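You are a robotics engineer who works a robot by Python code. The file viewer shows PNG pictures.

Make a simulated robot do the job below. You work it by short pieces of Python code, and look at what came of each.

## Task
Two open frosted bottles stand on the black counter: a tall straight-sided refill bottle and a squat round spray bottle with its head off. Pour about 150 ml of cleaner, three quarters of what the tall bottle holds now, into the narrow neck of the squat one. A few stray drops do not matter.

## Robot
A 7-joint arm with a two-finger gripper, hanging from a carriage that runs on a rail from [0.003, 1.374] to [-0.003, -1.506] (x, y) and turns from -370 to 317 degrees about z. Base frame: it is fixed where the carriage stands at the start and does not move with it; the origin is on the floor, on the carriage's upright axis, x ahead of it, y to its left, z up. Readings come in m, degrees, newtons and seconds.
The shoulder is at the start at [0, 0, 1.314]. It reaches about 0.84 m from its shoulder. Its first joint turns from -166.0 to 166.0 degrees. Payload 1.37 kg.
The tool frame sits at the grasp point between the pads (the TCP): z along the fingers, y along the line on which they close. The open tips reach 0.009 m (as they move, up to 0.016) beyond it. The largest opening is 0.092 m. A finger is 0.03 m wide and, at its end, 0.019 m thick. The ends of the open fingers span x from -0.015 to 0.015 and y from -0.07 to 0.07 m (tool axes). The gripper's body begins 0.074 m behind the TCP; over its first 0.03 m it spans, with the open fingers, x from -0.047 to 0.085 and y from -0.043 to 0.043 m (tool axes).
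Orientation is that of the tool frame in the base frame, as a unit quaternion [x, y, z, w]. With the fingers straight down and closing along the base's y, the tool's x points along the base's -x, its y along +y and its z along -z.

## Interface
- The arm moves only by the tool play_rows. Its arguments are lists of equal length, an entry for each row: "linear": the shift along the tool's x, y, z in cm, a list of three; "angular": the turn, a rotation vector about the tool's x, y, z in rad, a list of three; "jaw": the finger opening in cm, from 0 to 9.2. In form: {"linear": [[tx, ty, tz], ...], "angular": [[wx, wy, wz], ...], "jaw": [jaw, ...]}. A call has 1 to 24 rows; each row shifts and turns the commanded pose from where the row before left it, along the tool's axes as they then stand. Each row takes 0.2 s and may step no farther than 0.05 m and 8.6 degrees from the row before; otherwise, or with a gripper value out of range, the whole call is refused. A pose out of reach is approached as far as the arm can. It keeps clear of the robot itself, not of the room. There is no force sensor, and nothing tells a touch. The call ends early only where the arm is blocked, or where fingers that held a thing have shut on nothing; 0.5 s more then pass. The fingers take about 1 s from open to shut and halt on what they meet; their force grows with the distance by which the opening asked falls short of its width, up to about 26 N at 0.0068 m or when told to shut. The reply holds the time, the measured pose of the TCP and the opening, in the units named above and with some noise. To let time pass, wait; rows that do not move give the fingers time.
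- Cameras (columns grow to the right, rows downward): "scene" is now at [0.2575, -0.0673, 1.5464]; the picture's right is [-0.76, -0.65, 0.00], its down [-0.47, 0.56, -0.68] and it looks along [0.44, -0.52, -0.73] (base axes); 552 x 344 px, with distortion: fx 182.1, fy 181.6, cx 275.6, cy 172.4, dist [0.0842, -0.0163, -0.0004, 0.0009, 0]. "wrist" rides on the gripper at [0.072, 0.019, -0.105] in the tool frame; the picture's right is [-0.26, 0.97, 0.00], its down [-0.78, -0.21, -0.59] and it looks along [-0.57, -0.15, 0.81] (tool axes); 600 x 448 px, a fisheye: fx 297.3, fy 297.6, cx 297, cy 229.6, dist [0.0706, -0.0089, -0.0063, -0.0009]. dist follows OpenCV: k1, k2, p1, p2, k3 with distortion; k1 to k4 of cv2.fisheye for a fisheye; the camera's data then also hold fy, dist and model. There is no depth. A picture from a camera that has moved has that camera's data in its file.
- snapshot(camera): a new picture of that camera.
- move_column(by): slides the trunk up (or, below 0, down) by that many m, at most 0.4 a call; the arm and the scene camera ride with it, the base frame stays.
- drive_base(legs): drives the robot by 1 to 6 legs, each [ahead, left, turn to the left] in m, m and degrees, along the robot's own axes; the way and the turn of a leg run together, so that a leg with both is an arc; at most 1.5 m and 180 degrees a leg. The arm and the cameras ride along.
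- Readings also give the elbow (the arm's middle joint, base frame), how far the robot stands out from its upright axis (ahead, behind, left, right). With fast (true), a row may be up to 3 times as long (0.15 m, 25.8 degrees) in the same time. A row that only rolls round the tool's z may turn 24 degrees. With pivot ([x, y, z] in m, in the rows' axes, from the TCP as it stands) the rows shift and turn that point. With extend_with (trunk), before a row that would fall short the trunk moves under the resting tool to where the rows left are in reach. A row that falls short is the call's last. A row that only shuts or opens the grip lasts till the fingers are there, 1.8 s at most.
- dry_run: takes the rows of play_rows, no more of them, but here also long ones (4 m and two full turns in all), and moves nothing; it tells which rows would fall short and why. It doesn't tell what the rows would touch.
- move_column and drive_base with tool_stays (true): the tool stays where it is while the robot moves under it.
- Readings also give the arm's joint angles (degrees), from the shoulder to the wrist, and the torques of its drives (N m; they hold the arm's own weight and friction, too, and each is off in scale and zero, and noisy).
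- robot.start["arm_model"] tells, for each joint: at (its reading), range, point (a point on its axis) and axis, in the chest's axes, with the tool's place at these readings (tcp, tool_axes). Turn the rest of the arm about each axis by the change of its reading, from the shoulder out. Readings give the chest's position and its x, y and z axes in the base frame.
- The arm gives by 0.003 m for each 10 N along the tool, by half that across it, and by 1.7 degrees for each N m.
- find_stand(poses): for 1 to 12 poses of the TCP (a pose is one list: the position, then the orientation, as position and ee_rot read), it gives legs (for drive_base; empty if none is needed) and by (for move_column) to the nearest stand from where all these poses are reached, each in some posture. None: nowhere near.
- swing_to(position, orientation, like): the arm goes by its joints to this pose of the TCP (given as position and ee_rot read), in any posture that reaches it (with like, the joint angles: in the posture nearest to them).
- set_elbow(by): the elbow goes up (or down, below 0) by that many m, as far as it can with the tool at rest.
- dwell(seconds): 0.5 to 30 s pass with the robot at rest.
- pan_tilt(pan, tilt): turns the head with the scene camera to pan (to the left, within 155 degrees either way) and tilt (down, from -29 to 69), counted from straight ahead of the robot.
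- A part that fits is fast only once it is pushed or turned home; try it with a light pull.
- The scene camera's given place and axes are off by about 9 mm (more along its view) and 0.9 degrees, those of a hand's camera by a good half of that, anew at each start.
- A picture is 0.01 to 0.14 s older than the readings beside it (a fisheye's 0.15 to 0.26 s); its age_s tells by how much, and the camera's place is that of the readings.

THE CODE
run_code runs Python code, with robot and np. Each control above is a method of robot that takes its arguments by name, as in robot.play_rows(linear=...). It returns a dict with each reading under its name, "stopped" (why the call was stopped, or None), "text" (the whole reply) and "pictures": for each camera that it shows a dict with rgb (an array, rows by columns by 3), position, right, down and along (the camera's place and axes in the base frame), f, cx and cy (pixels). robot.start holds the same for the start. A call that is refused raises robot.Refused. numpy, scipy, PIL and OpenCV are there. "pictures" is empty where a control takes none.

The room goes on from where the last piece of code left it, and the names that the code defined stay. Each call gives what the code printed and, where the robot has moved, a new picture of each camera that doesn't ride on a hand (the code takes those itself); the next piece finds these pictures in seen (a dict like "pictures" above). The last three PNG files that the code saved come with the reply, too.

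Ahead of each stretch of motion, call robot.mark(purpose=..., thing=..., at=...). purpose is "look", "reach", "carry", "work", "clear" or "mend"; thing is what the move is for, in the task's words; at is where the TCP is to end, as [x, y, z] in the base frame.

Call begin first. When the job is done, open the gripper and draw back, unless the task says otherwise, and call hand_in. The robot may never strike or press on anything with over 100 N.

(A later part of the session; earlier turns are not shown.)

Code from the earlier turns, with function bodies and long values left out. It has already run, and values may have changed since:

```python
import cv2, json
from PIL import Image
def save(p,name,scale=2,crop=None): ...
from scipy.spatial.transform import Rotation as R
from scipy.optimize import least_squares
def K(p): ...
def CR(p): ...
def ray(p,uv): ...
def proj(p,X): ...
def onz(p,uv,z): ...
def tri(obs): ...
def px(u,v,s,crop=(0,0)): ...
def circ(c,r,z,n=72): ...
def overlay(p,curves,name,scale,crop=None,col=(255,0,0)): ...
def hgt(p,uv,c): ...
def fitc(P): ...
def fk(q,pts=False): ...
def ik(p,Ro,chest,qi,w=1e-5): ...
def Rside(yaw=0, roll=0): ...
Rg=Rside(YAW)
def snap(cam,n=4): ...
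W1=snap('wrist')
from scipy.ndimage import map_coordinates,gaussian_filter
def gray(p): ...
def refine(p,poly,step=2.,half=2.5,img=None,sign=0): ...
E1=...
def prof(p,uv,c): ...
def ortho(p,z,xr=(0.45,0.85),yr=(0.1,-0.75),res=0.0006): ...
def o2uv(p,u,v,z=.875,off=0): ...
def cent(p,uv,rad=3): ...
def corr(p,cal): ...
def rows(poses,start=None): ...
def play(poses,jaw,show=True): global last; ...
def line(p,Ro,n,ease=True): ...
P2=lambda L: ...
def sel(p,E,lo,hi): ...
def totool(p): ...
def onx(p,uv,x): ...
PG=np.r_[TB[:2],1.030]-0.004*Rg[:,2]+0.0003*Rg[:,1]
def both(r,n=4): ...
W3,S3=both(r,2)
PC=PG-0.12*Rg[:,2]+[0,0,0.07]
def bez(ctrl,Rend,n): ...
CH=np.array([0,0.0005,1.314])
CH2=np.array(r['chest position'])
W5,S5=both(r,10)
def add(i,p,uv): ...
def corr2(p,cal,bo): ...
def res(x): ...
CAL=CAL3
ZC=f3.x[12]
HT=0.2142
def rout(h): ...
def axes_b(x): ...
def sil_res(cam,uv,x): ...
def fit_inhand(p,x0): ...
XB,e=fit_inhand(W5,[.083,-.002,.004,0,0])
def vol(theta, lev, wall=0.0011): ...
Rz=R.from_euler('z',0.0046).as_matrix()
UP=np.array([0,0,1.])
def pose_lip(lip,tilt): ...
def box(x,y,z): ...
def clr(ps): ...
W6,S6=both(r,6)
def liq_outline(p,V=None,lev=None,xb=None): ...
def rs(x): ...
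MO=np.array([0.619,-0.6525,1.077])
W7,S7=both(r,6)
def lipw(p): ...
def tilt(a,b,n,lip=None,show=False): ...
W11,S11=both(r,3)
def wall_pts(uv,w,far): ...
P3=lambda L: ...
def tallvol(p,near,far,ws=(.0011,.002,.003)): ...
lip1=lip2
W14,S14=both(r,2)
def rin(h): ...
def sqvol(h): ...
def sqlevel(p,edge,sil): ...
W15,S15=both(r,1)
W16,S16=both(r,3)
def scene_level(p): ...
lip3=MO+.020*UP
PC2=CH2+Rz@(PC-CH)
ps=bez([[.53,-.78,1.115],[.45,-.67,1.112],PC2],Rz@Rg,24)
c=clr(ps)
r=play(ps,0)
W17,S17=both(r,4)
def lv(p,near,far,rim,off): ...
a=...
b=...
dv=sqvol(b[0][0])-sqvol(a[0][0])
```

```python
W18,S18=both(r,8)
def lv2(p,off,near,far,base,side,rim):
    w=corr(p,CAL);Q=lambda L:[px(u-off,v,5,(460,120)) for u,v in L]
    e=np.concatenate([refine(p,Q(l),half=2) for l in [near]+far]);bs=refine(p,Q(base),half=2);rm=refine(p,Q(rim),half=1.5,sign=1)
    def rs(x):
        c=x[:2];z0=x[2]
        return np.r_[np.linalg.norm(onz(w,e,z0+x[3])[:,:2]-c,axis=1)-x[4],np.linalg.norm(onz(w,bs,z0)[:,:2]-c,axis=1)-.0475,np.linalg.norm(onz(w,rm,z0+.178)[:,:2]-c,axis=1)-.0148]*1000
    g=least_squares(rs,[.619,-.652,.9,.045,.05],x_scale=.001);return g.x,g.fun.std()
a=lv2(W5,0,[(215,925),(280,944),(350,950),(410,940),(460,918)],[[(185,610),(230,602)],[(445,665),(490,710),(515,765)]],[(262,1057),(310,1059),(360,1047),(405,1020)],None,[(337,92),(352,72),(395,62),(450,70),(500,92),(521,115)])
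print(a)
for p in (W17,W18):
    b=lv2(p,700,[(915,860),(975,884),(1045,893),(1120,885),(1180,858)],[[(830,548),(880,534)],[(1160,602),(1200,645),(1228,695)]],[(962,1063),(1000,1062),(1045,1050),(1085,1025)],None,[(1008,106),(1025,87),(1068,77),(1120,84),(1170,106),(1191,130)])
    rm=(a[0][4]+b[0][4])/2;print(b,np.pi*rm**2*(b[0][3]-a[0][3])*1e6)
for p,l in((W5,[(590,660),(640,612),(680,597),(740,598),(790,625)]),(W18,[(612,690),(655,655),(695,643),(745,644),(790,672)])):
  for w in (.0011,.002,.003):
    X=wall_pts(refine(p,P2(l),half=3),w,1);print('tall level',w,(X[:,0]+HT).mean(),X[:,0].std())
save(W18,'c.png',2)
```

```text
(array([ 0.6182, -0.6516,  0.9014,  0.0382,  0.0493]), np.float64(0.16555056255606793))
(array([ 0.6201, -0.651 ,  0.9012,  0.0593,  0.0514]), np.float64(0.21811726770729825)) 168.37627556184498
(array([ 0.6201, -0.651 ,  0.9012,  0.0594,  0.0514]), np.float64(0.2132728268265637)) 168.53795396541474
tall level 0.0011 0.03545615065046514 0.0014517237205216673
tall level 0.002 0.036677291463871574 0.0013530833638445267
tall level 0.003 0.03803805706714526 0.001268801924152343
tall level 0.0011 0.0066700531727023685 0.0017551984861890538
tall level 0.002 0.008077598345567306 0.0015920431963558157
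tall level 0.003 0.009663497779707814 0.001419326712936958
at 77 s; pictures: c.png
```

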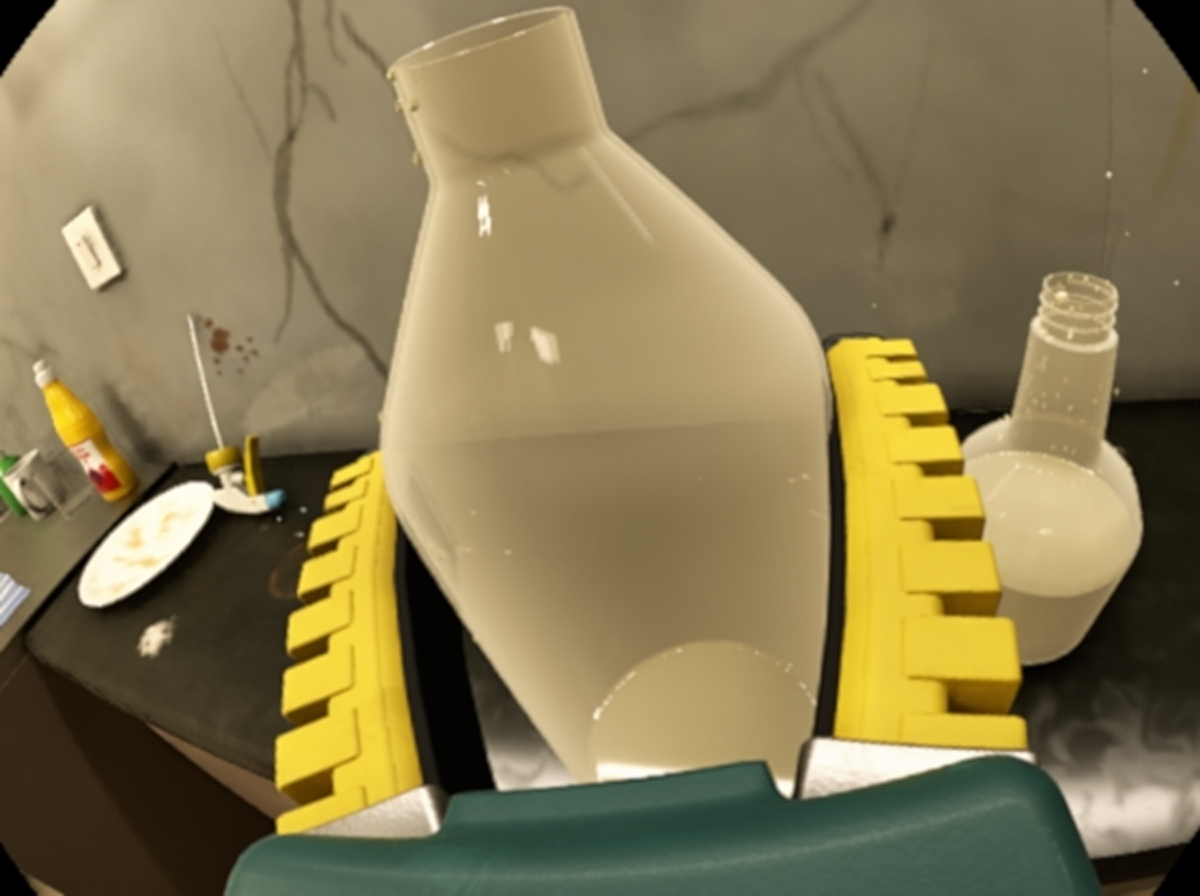

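```python
robot.mark(purpose='carry',thing='tall refill bottle back to its place',at=PG.tolist())
r=robot.drive_base(legs=[[0,0.388,0]]);print(r['text'])
CH3=np.array(r['chest position']);Rz3=np.array(r['chest axes']).T;Rz3=R.from_euler('z',np.arctan2(Rz3[1,0],Rz3[0,0])).as_matrix()
CMD=[np.r_[(CH3+Rz3@(PC-CH))[:2],PC[2]],Rz3@Rg];print(CMD[0])
W19,S19=both(r,2);print(fit_inhand(W19,XB))
save(W19,'a.png',2)
```

```text
time: 79.8
position: [0.4922, -0.1117, 1.1014]
ee_rot: [0.702, 0.094, 0.699, -0.095]
width: 0.0821
joint angles: [29.8, -44.7, 87.6, 63.5, 73.9, -47.3, 113.0]
joint torques: [0.07, 7.02, 13.82, 8.64, 0.69, 0.74, 0.0]
elbow: [0.0191, -0.0077, 1.111]
trunk travel left (down, up): [-0.35, 0.31]
robot x, y, heading: [-0.0026, 0.0083, 0.1]
stands out: [0.518, 0.179, 0.131, 0.229]
chest position: [-0.0003, 0.006, 1.3102]
chest axes: [[1.0, 0.003, -0.0001], [-0.003, 1.0, 0.0001], [0.0001, -0.0001, 1.0]]
head pan, tilt: [-49.5, 46.9]
[ 0.4917 -0.1099  1.1   ]
(array([ 0.0837, -0.0011,  0.0019, -0.003 , -0.0095]), np.float64(0.10474804883564343))
at 80 s; pictures: scene, a.png
```

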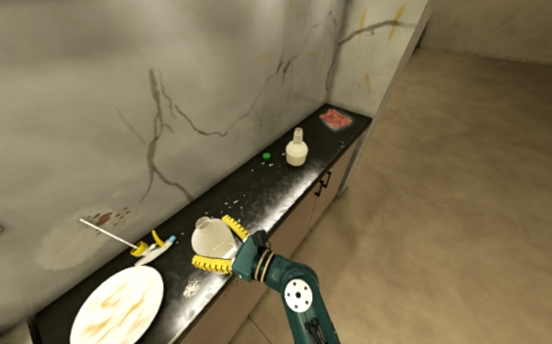

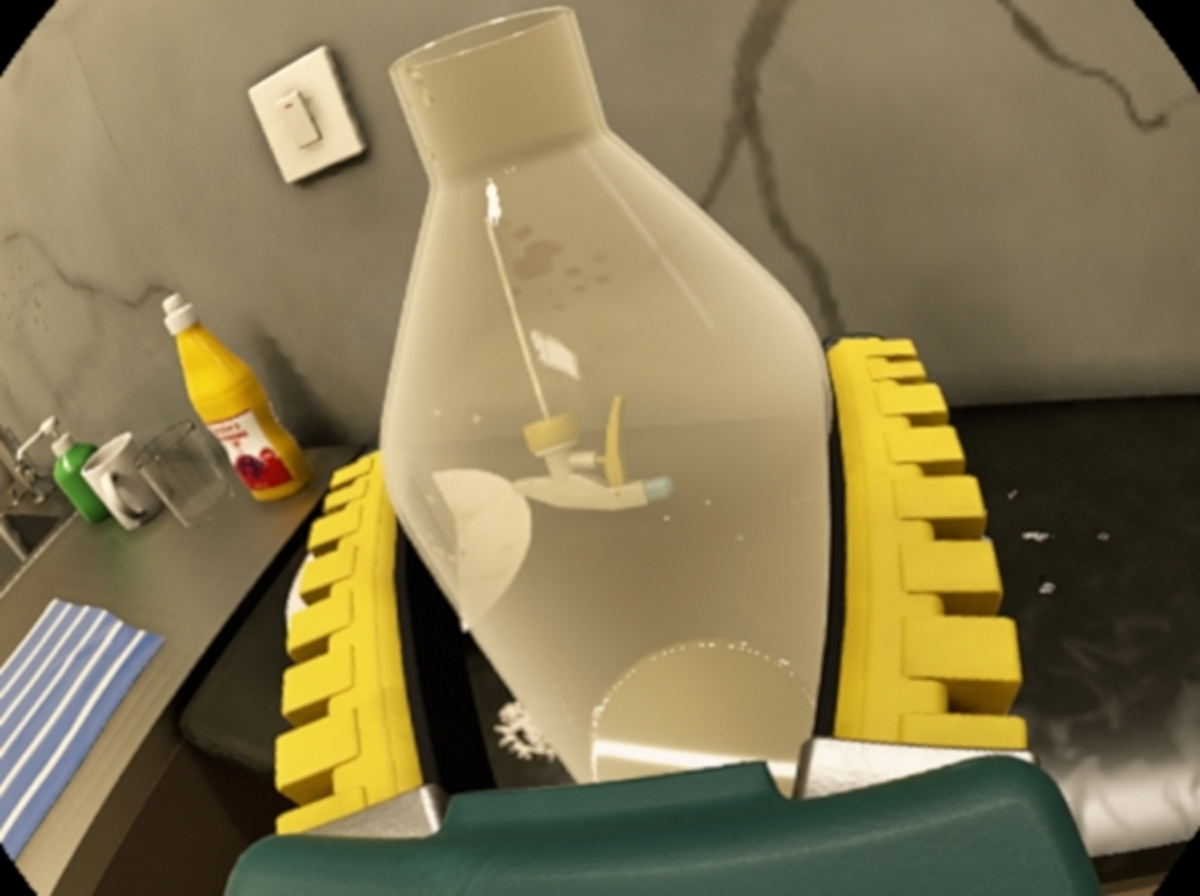

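```python
PD=PG+[0,0.001,-0.001]
robot.mark(purpose='carry',thing='tall refill bottle back to its place',at=PD.tolist())
r=play(bez([PD+[0,0,.07],PD+[0,0,.015],PD],Rg,13),0)
W20,S20=both(r,2);print(fit_inhand(W20,XB))
Image.fromarray(np.concatenate([W3['rgb'],W20['rgb']],1)).save('a.png')
```

```text
time: 82.9
position: [0.607, -0.0854, 1.0302]
ee_rot: [0.702, 0.093, 0.7, -0.095]
width: 0.0821
joint angles: [19.8, -10.0, 63.5, 43.7, 79.6, -35.5, 102.8]
joint torques: [-0.1, 12.28, 12.99, 7.56, 0.4, 0.27, -0.05]
elbow: [0.1123, -0.0313, 1.0904]
joints allow a turn about the tool's z of: [90.0, -290.0]
trunk travel left (down, up): [-0.35, 0.31]
robot x, y, heading: [-0.0026, 0.0088, 0.1]
stands out: [0.633, 0.106, 0.094, 0.201]
chest position: [0.0006, 0.0069, 1.3059]
chest axes: [[1.0, 0.003, 0.0], [-0.003, 1.0, 0.0], [0.0, 0.0, 1.0]]
head pan, tilt: [-49.5, 46.9]
err [-0.0005 -0.0006  0.0012] [0.1395 0.1818 0.2749] []
(array([ 0.0837, -0.0011,  0.0018, -0.0035, -0.0095]), np.float64(0.09026811703406856))
at 83 s; pictures: scene, a.png
```

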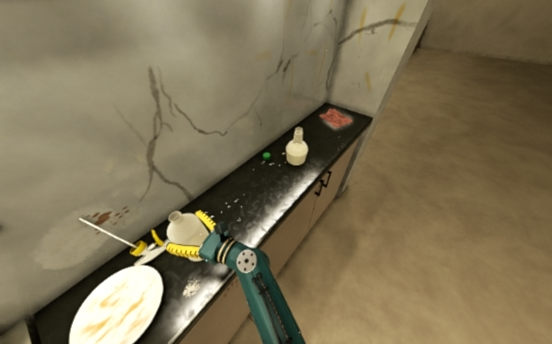

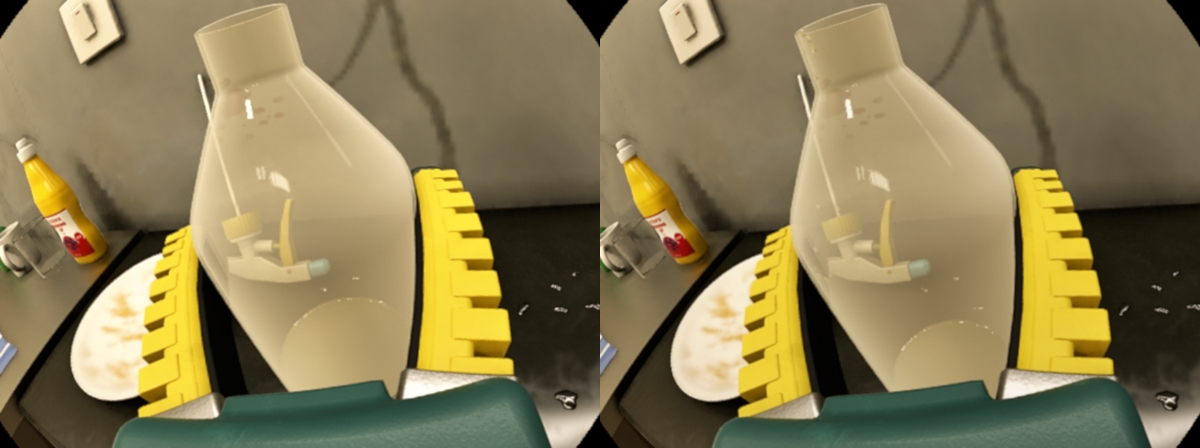

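```python
PE=PD-0.175*Rg[:,2]+[0,0,.02]
robot.mark(purpose='clear',thing='tall refill bottle',at=PE.tolist())
hold=(CMD[0].copy(),CMD[1].copy())
r=play([hold]*3+bez([PD-0.09*Rg[:,2],PE],Rg,10),9.2)
W21,S21=both(r,6)
save(W21,'a.png',2)
Image.fromarray(cv2.resize(np.concatenate([p['rgb'][175:285,280:395] for p in (W1,W21)],1),None,fx=7,fy=7,interpolation=cv2.INTER_CUBIC)).save('b.png')
save(S21,'c.png',3)
```

```text
time: 86.2
position: [0.4403, -0.1302, 1.0505]
ee_rot: [0.702, 0.093, 0.7, -0.095]
width: 0.0919
joint angles: [39.7, -47.7, 77.7, 71.7, 81.7, -55.6, 104.6]
joint torques: [0.95, 5.57, 11.95, 8.23, 0.94, 0.32, -0.04]
elbow: [-0.0051, 0.0133, 1.0875]
joints allow a turn about the tool's z of: [70.0, -290.0]
trunk travel left (down, up): [-0.35, 0.31]
robot x, y, heading: [-0.0026, 0.0088, 0.1]
stands out: [0.465, 0.173, 0.155, 0.246]
chest position: [0.0006, 0.0069, 1.3061]
chest axes: [[1.0, 0.003, 0.0001], [-0.003, 1.0, 0.0], [-0.0001, 0.0, 1.0]]
head pan, tilt: [-49.5, 46.9]
err [ 0.0018 -0.0001  0.0015] [0.1395 0.1818 0.2749] []
at 86 s; pictures: scene, a.png, b.png, c.png
```

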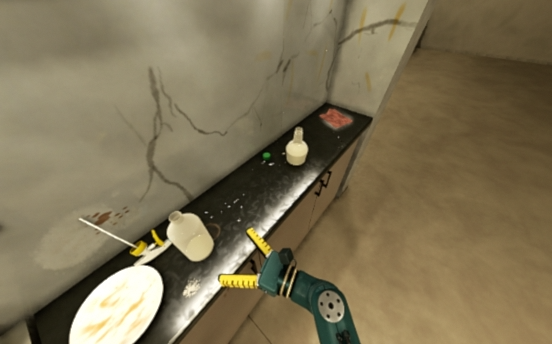

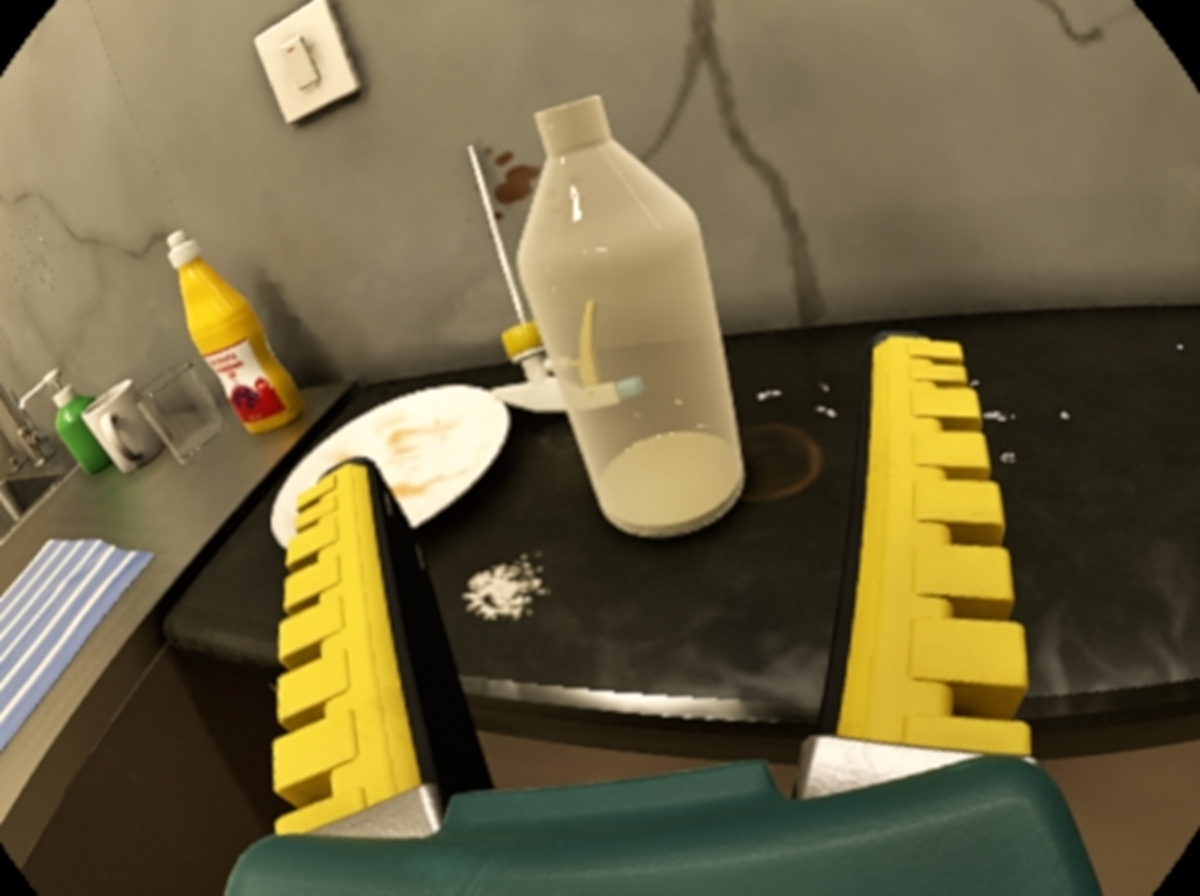

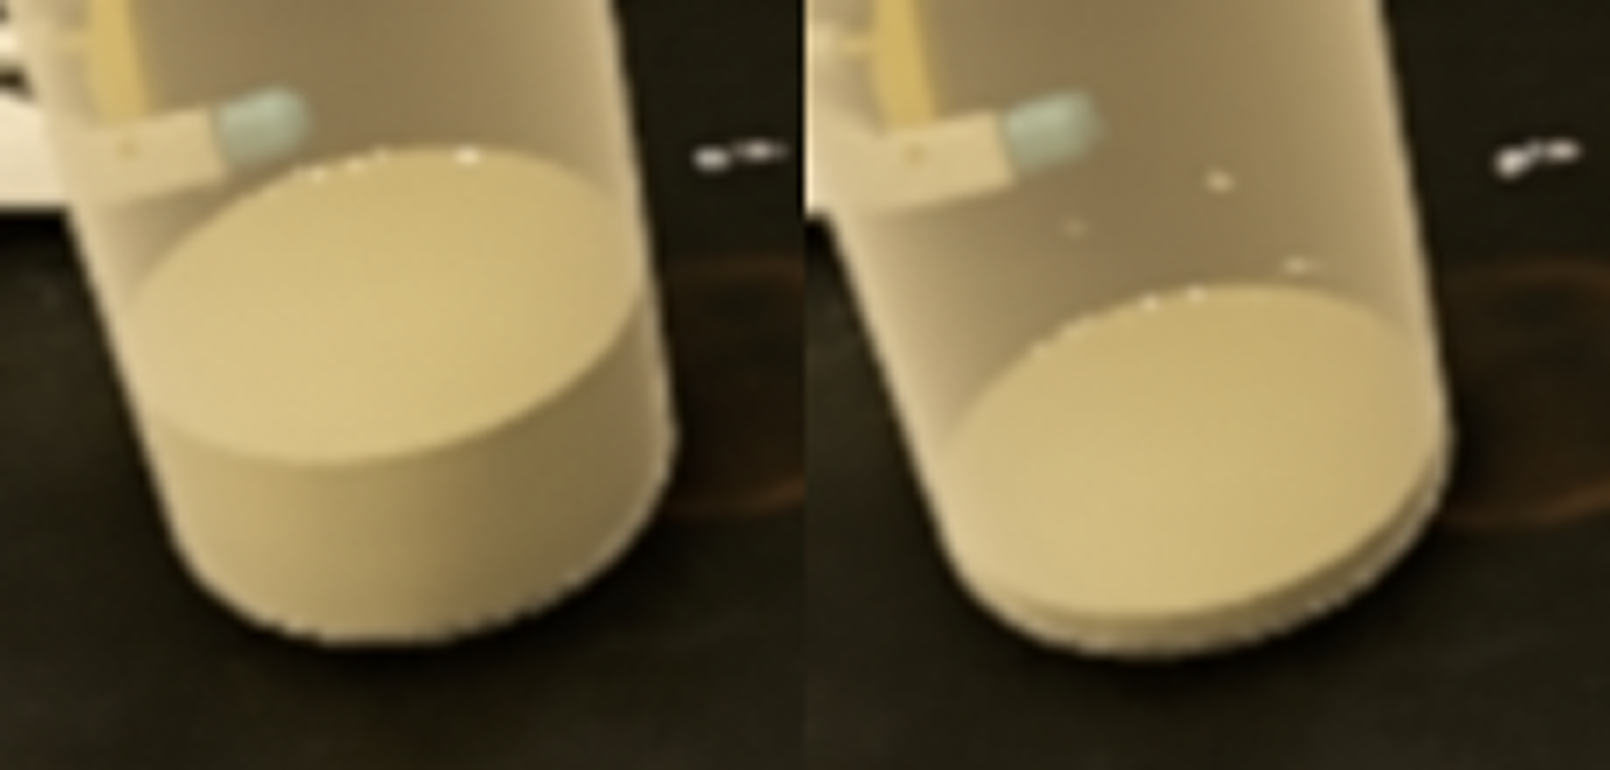

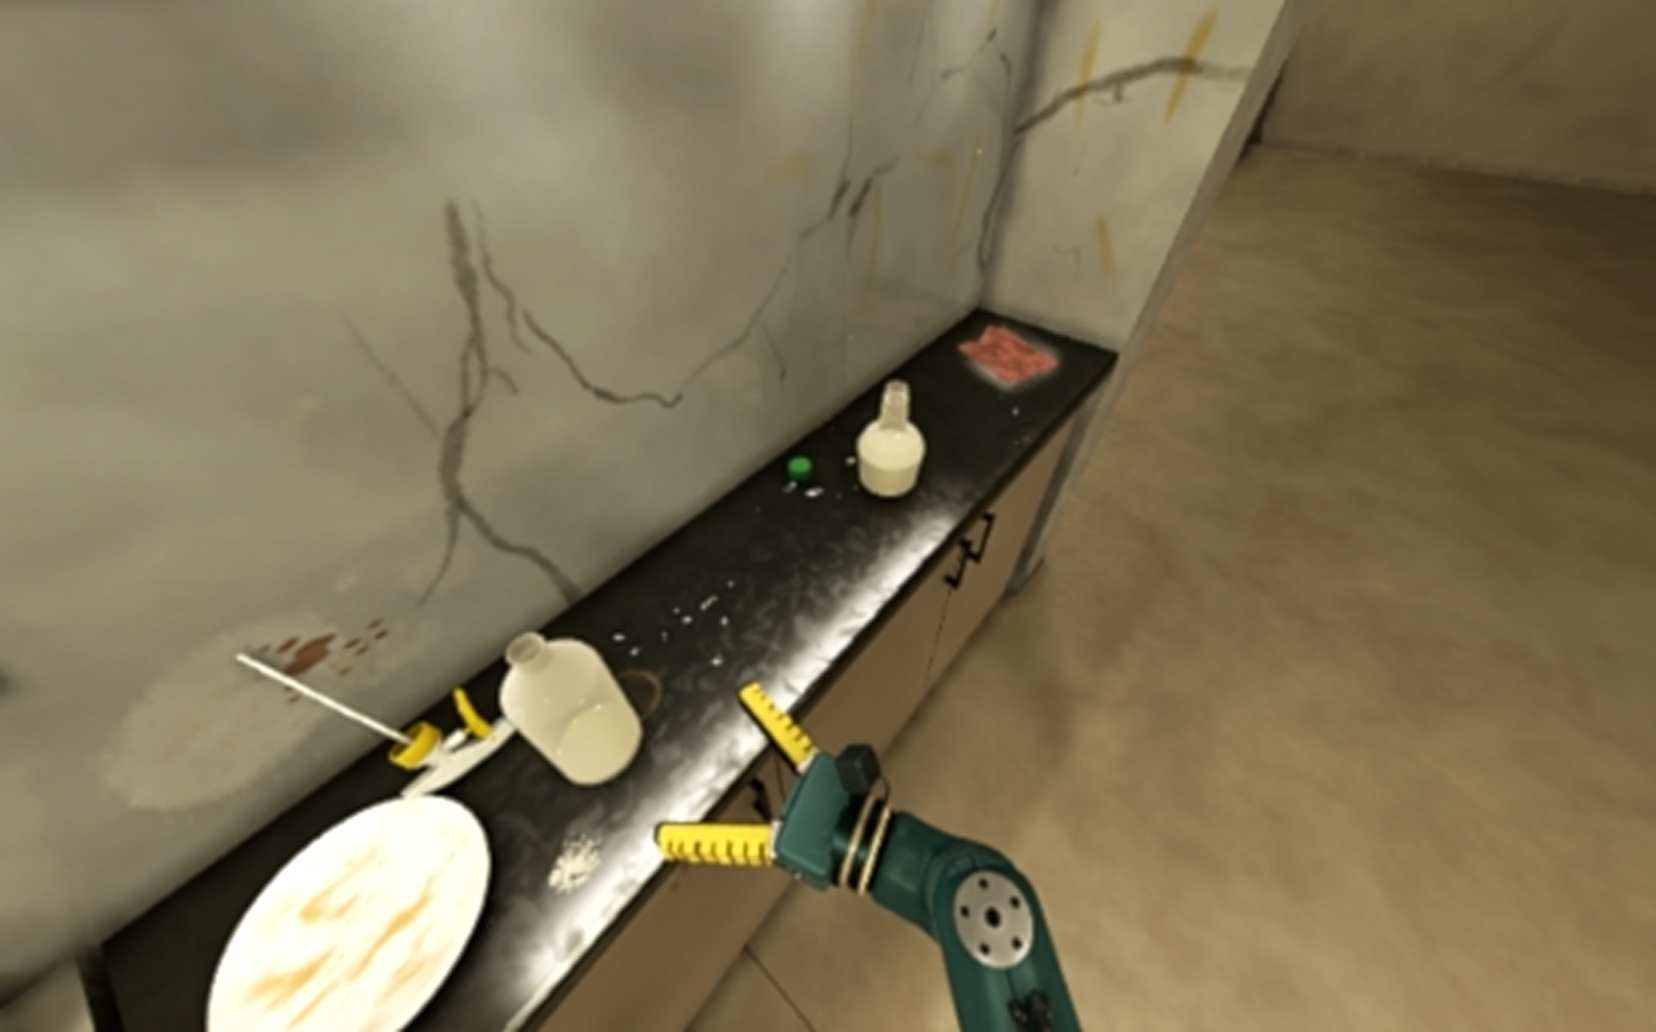

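```python
def lv3(p,e,bs):
    w=corr(p,CAL)
    g=least_squares(lambda x:1000*np.r_[np.linalg.norm(onz(w,e,ZC+x[2])[:,:2]-x[:2],axis=1)-x[3],np.linalg.norm(onz(w,bs,ZC+.001)[:,:2]-x[:2],axis=1)-.0437],[.61,-.085,.02,.042],x_scale=.001);return g.x,g.fun.std()
Q=lambda L:[px(u-805,v,7,(280,175)) for u,v in L]
e=np.concatenate([refine(W21,Q(l),half=1.5) for l in ([(1020,595),(1120,616),(1230,604),(1330,560),(1400,495)],[(965,412),(1015,362)],[(1225,286),(1290,289),(1360,310)])])
bs=refine(W21,Q([(975,600),(1040,640),(1140,660),(1250,645),(1340,603),(1410,545)]),half=2)
a=lv3(W1,E1['Q'],E1['B']);b=lv3(W21,e,bs);print(a,b,1-b[0][2]/a[0][2],np.pi*b[0][3]**2*(a[0][2]-b[0][2])*1e6)
```

```text
(array([ 0.6104, -0.0845,  0.0383,  0.043 ]), np.float64(0.41657459585976564)) (array([ 0.612 , -0.0841,  0.0088,  0.0428]), np.float64(0.2006807961445723)) 0.7691123201588173 169.5753387313281
at 86 s; pictures: none, as the robot has not moved
```

Request:
hand_in()

```text
Handed in.
```

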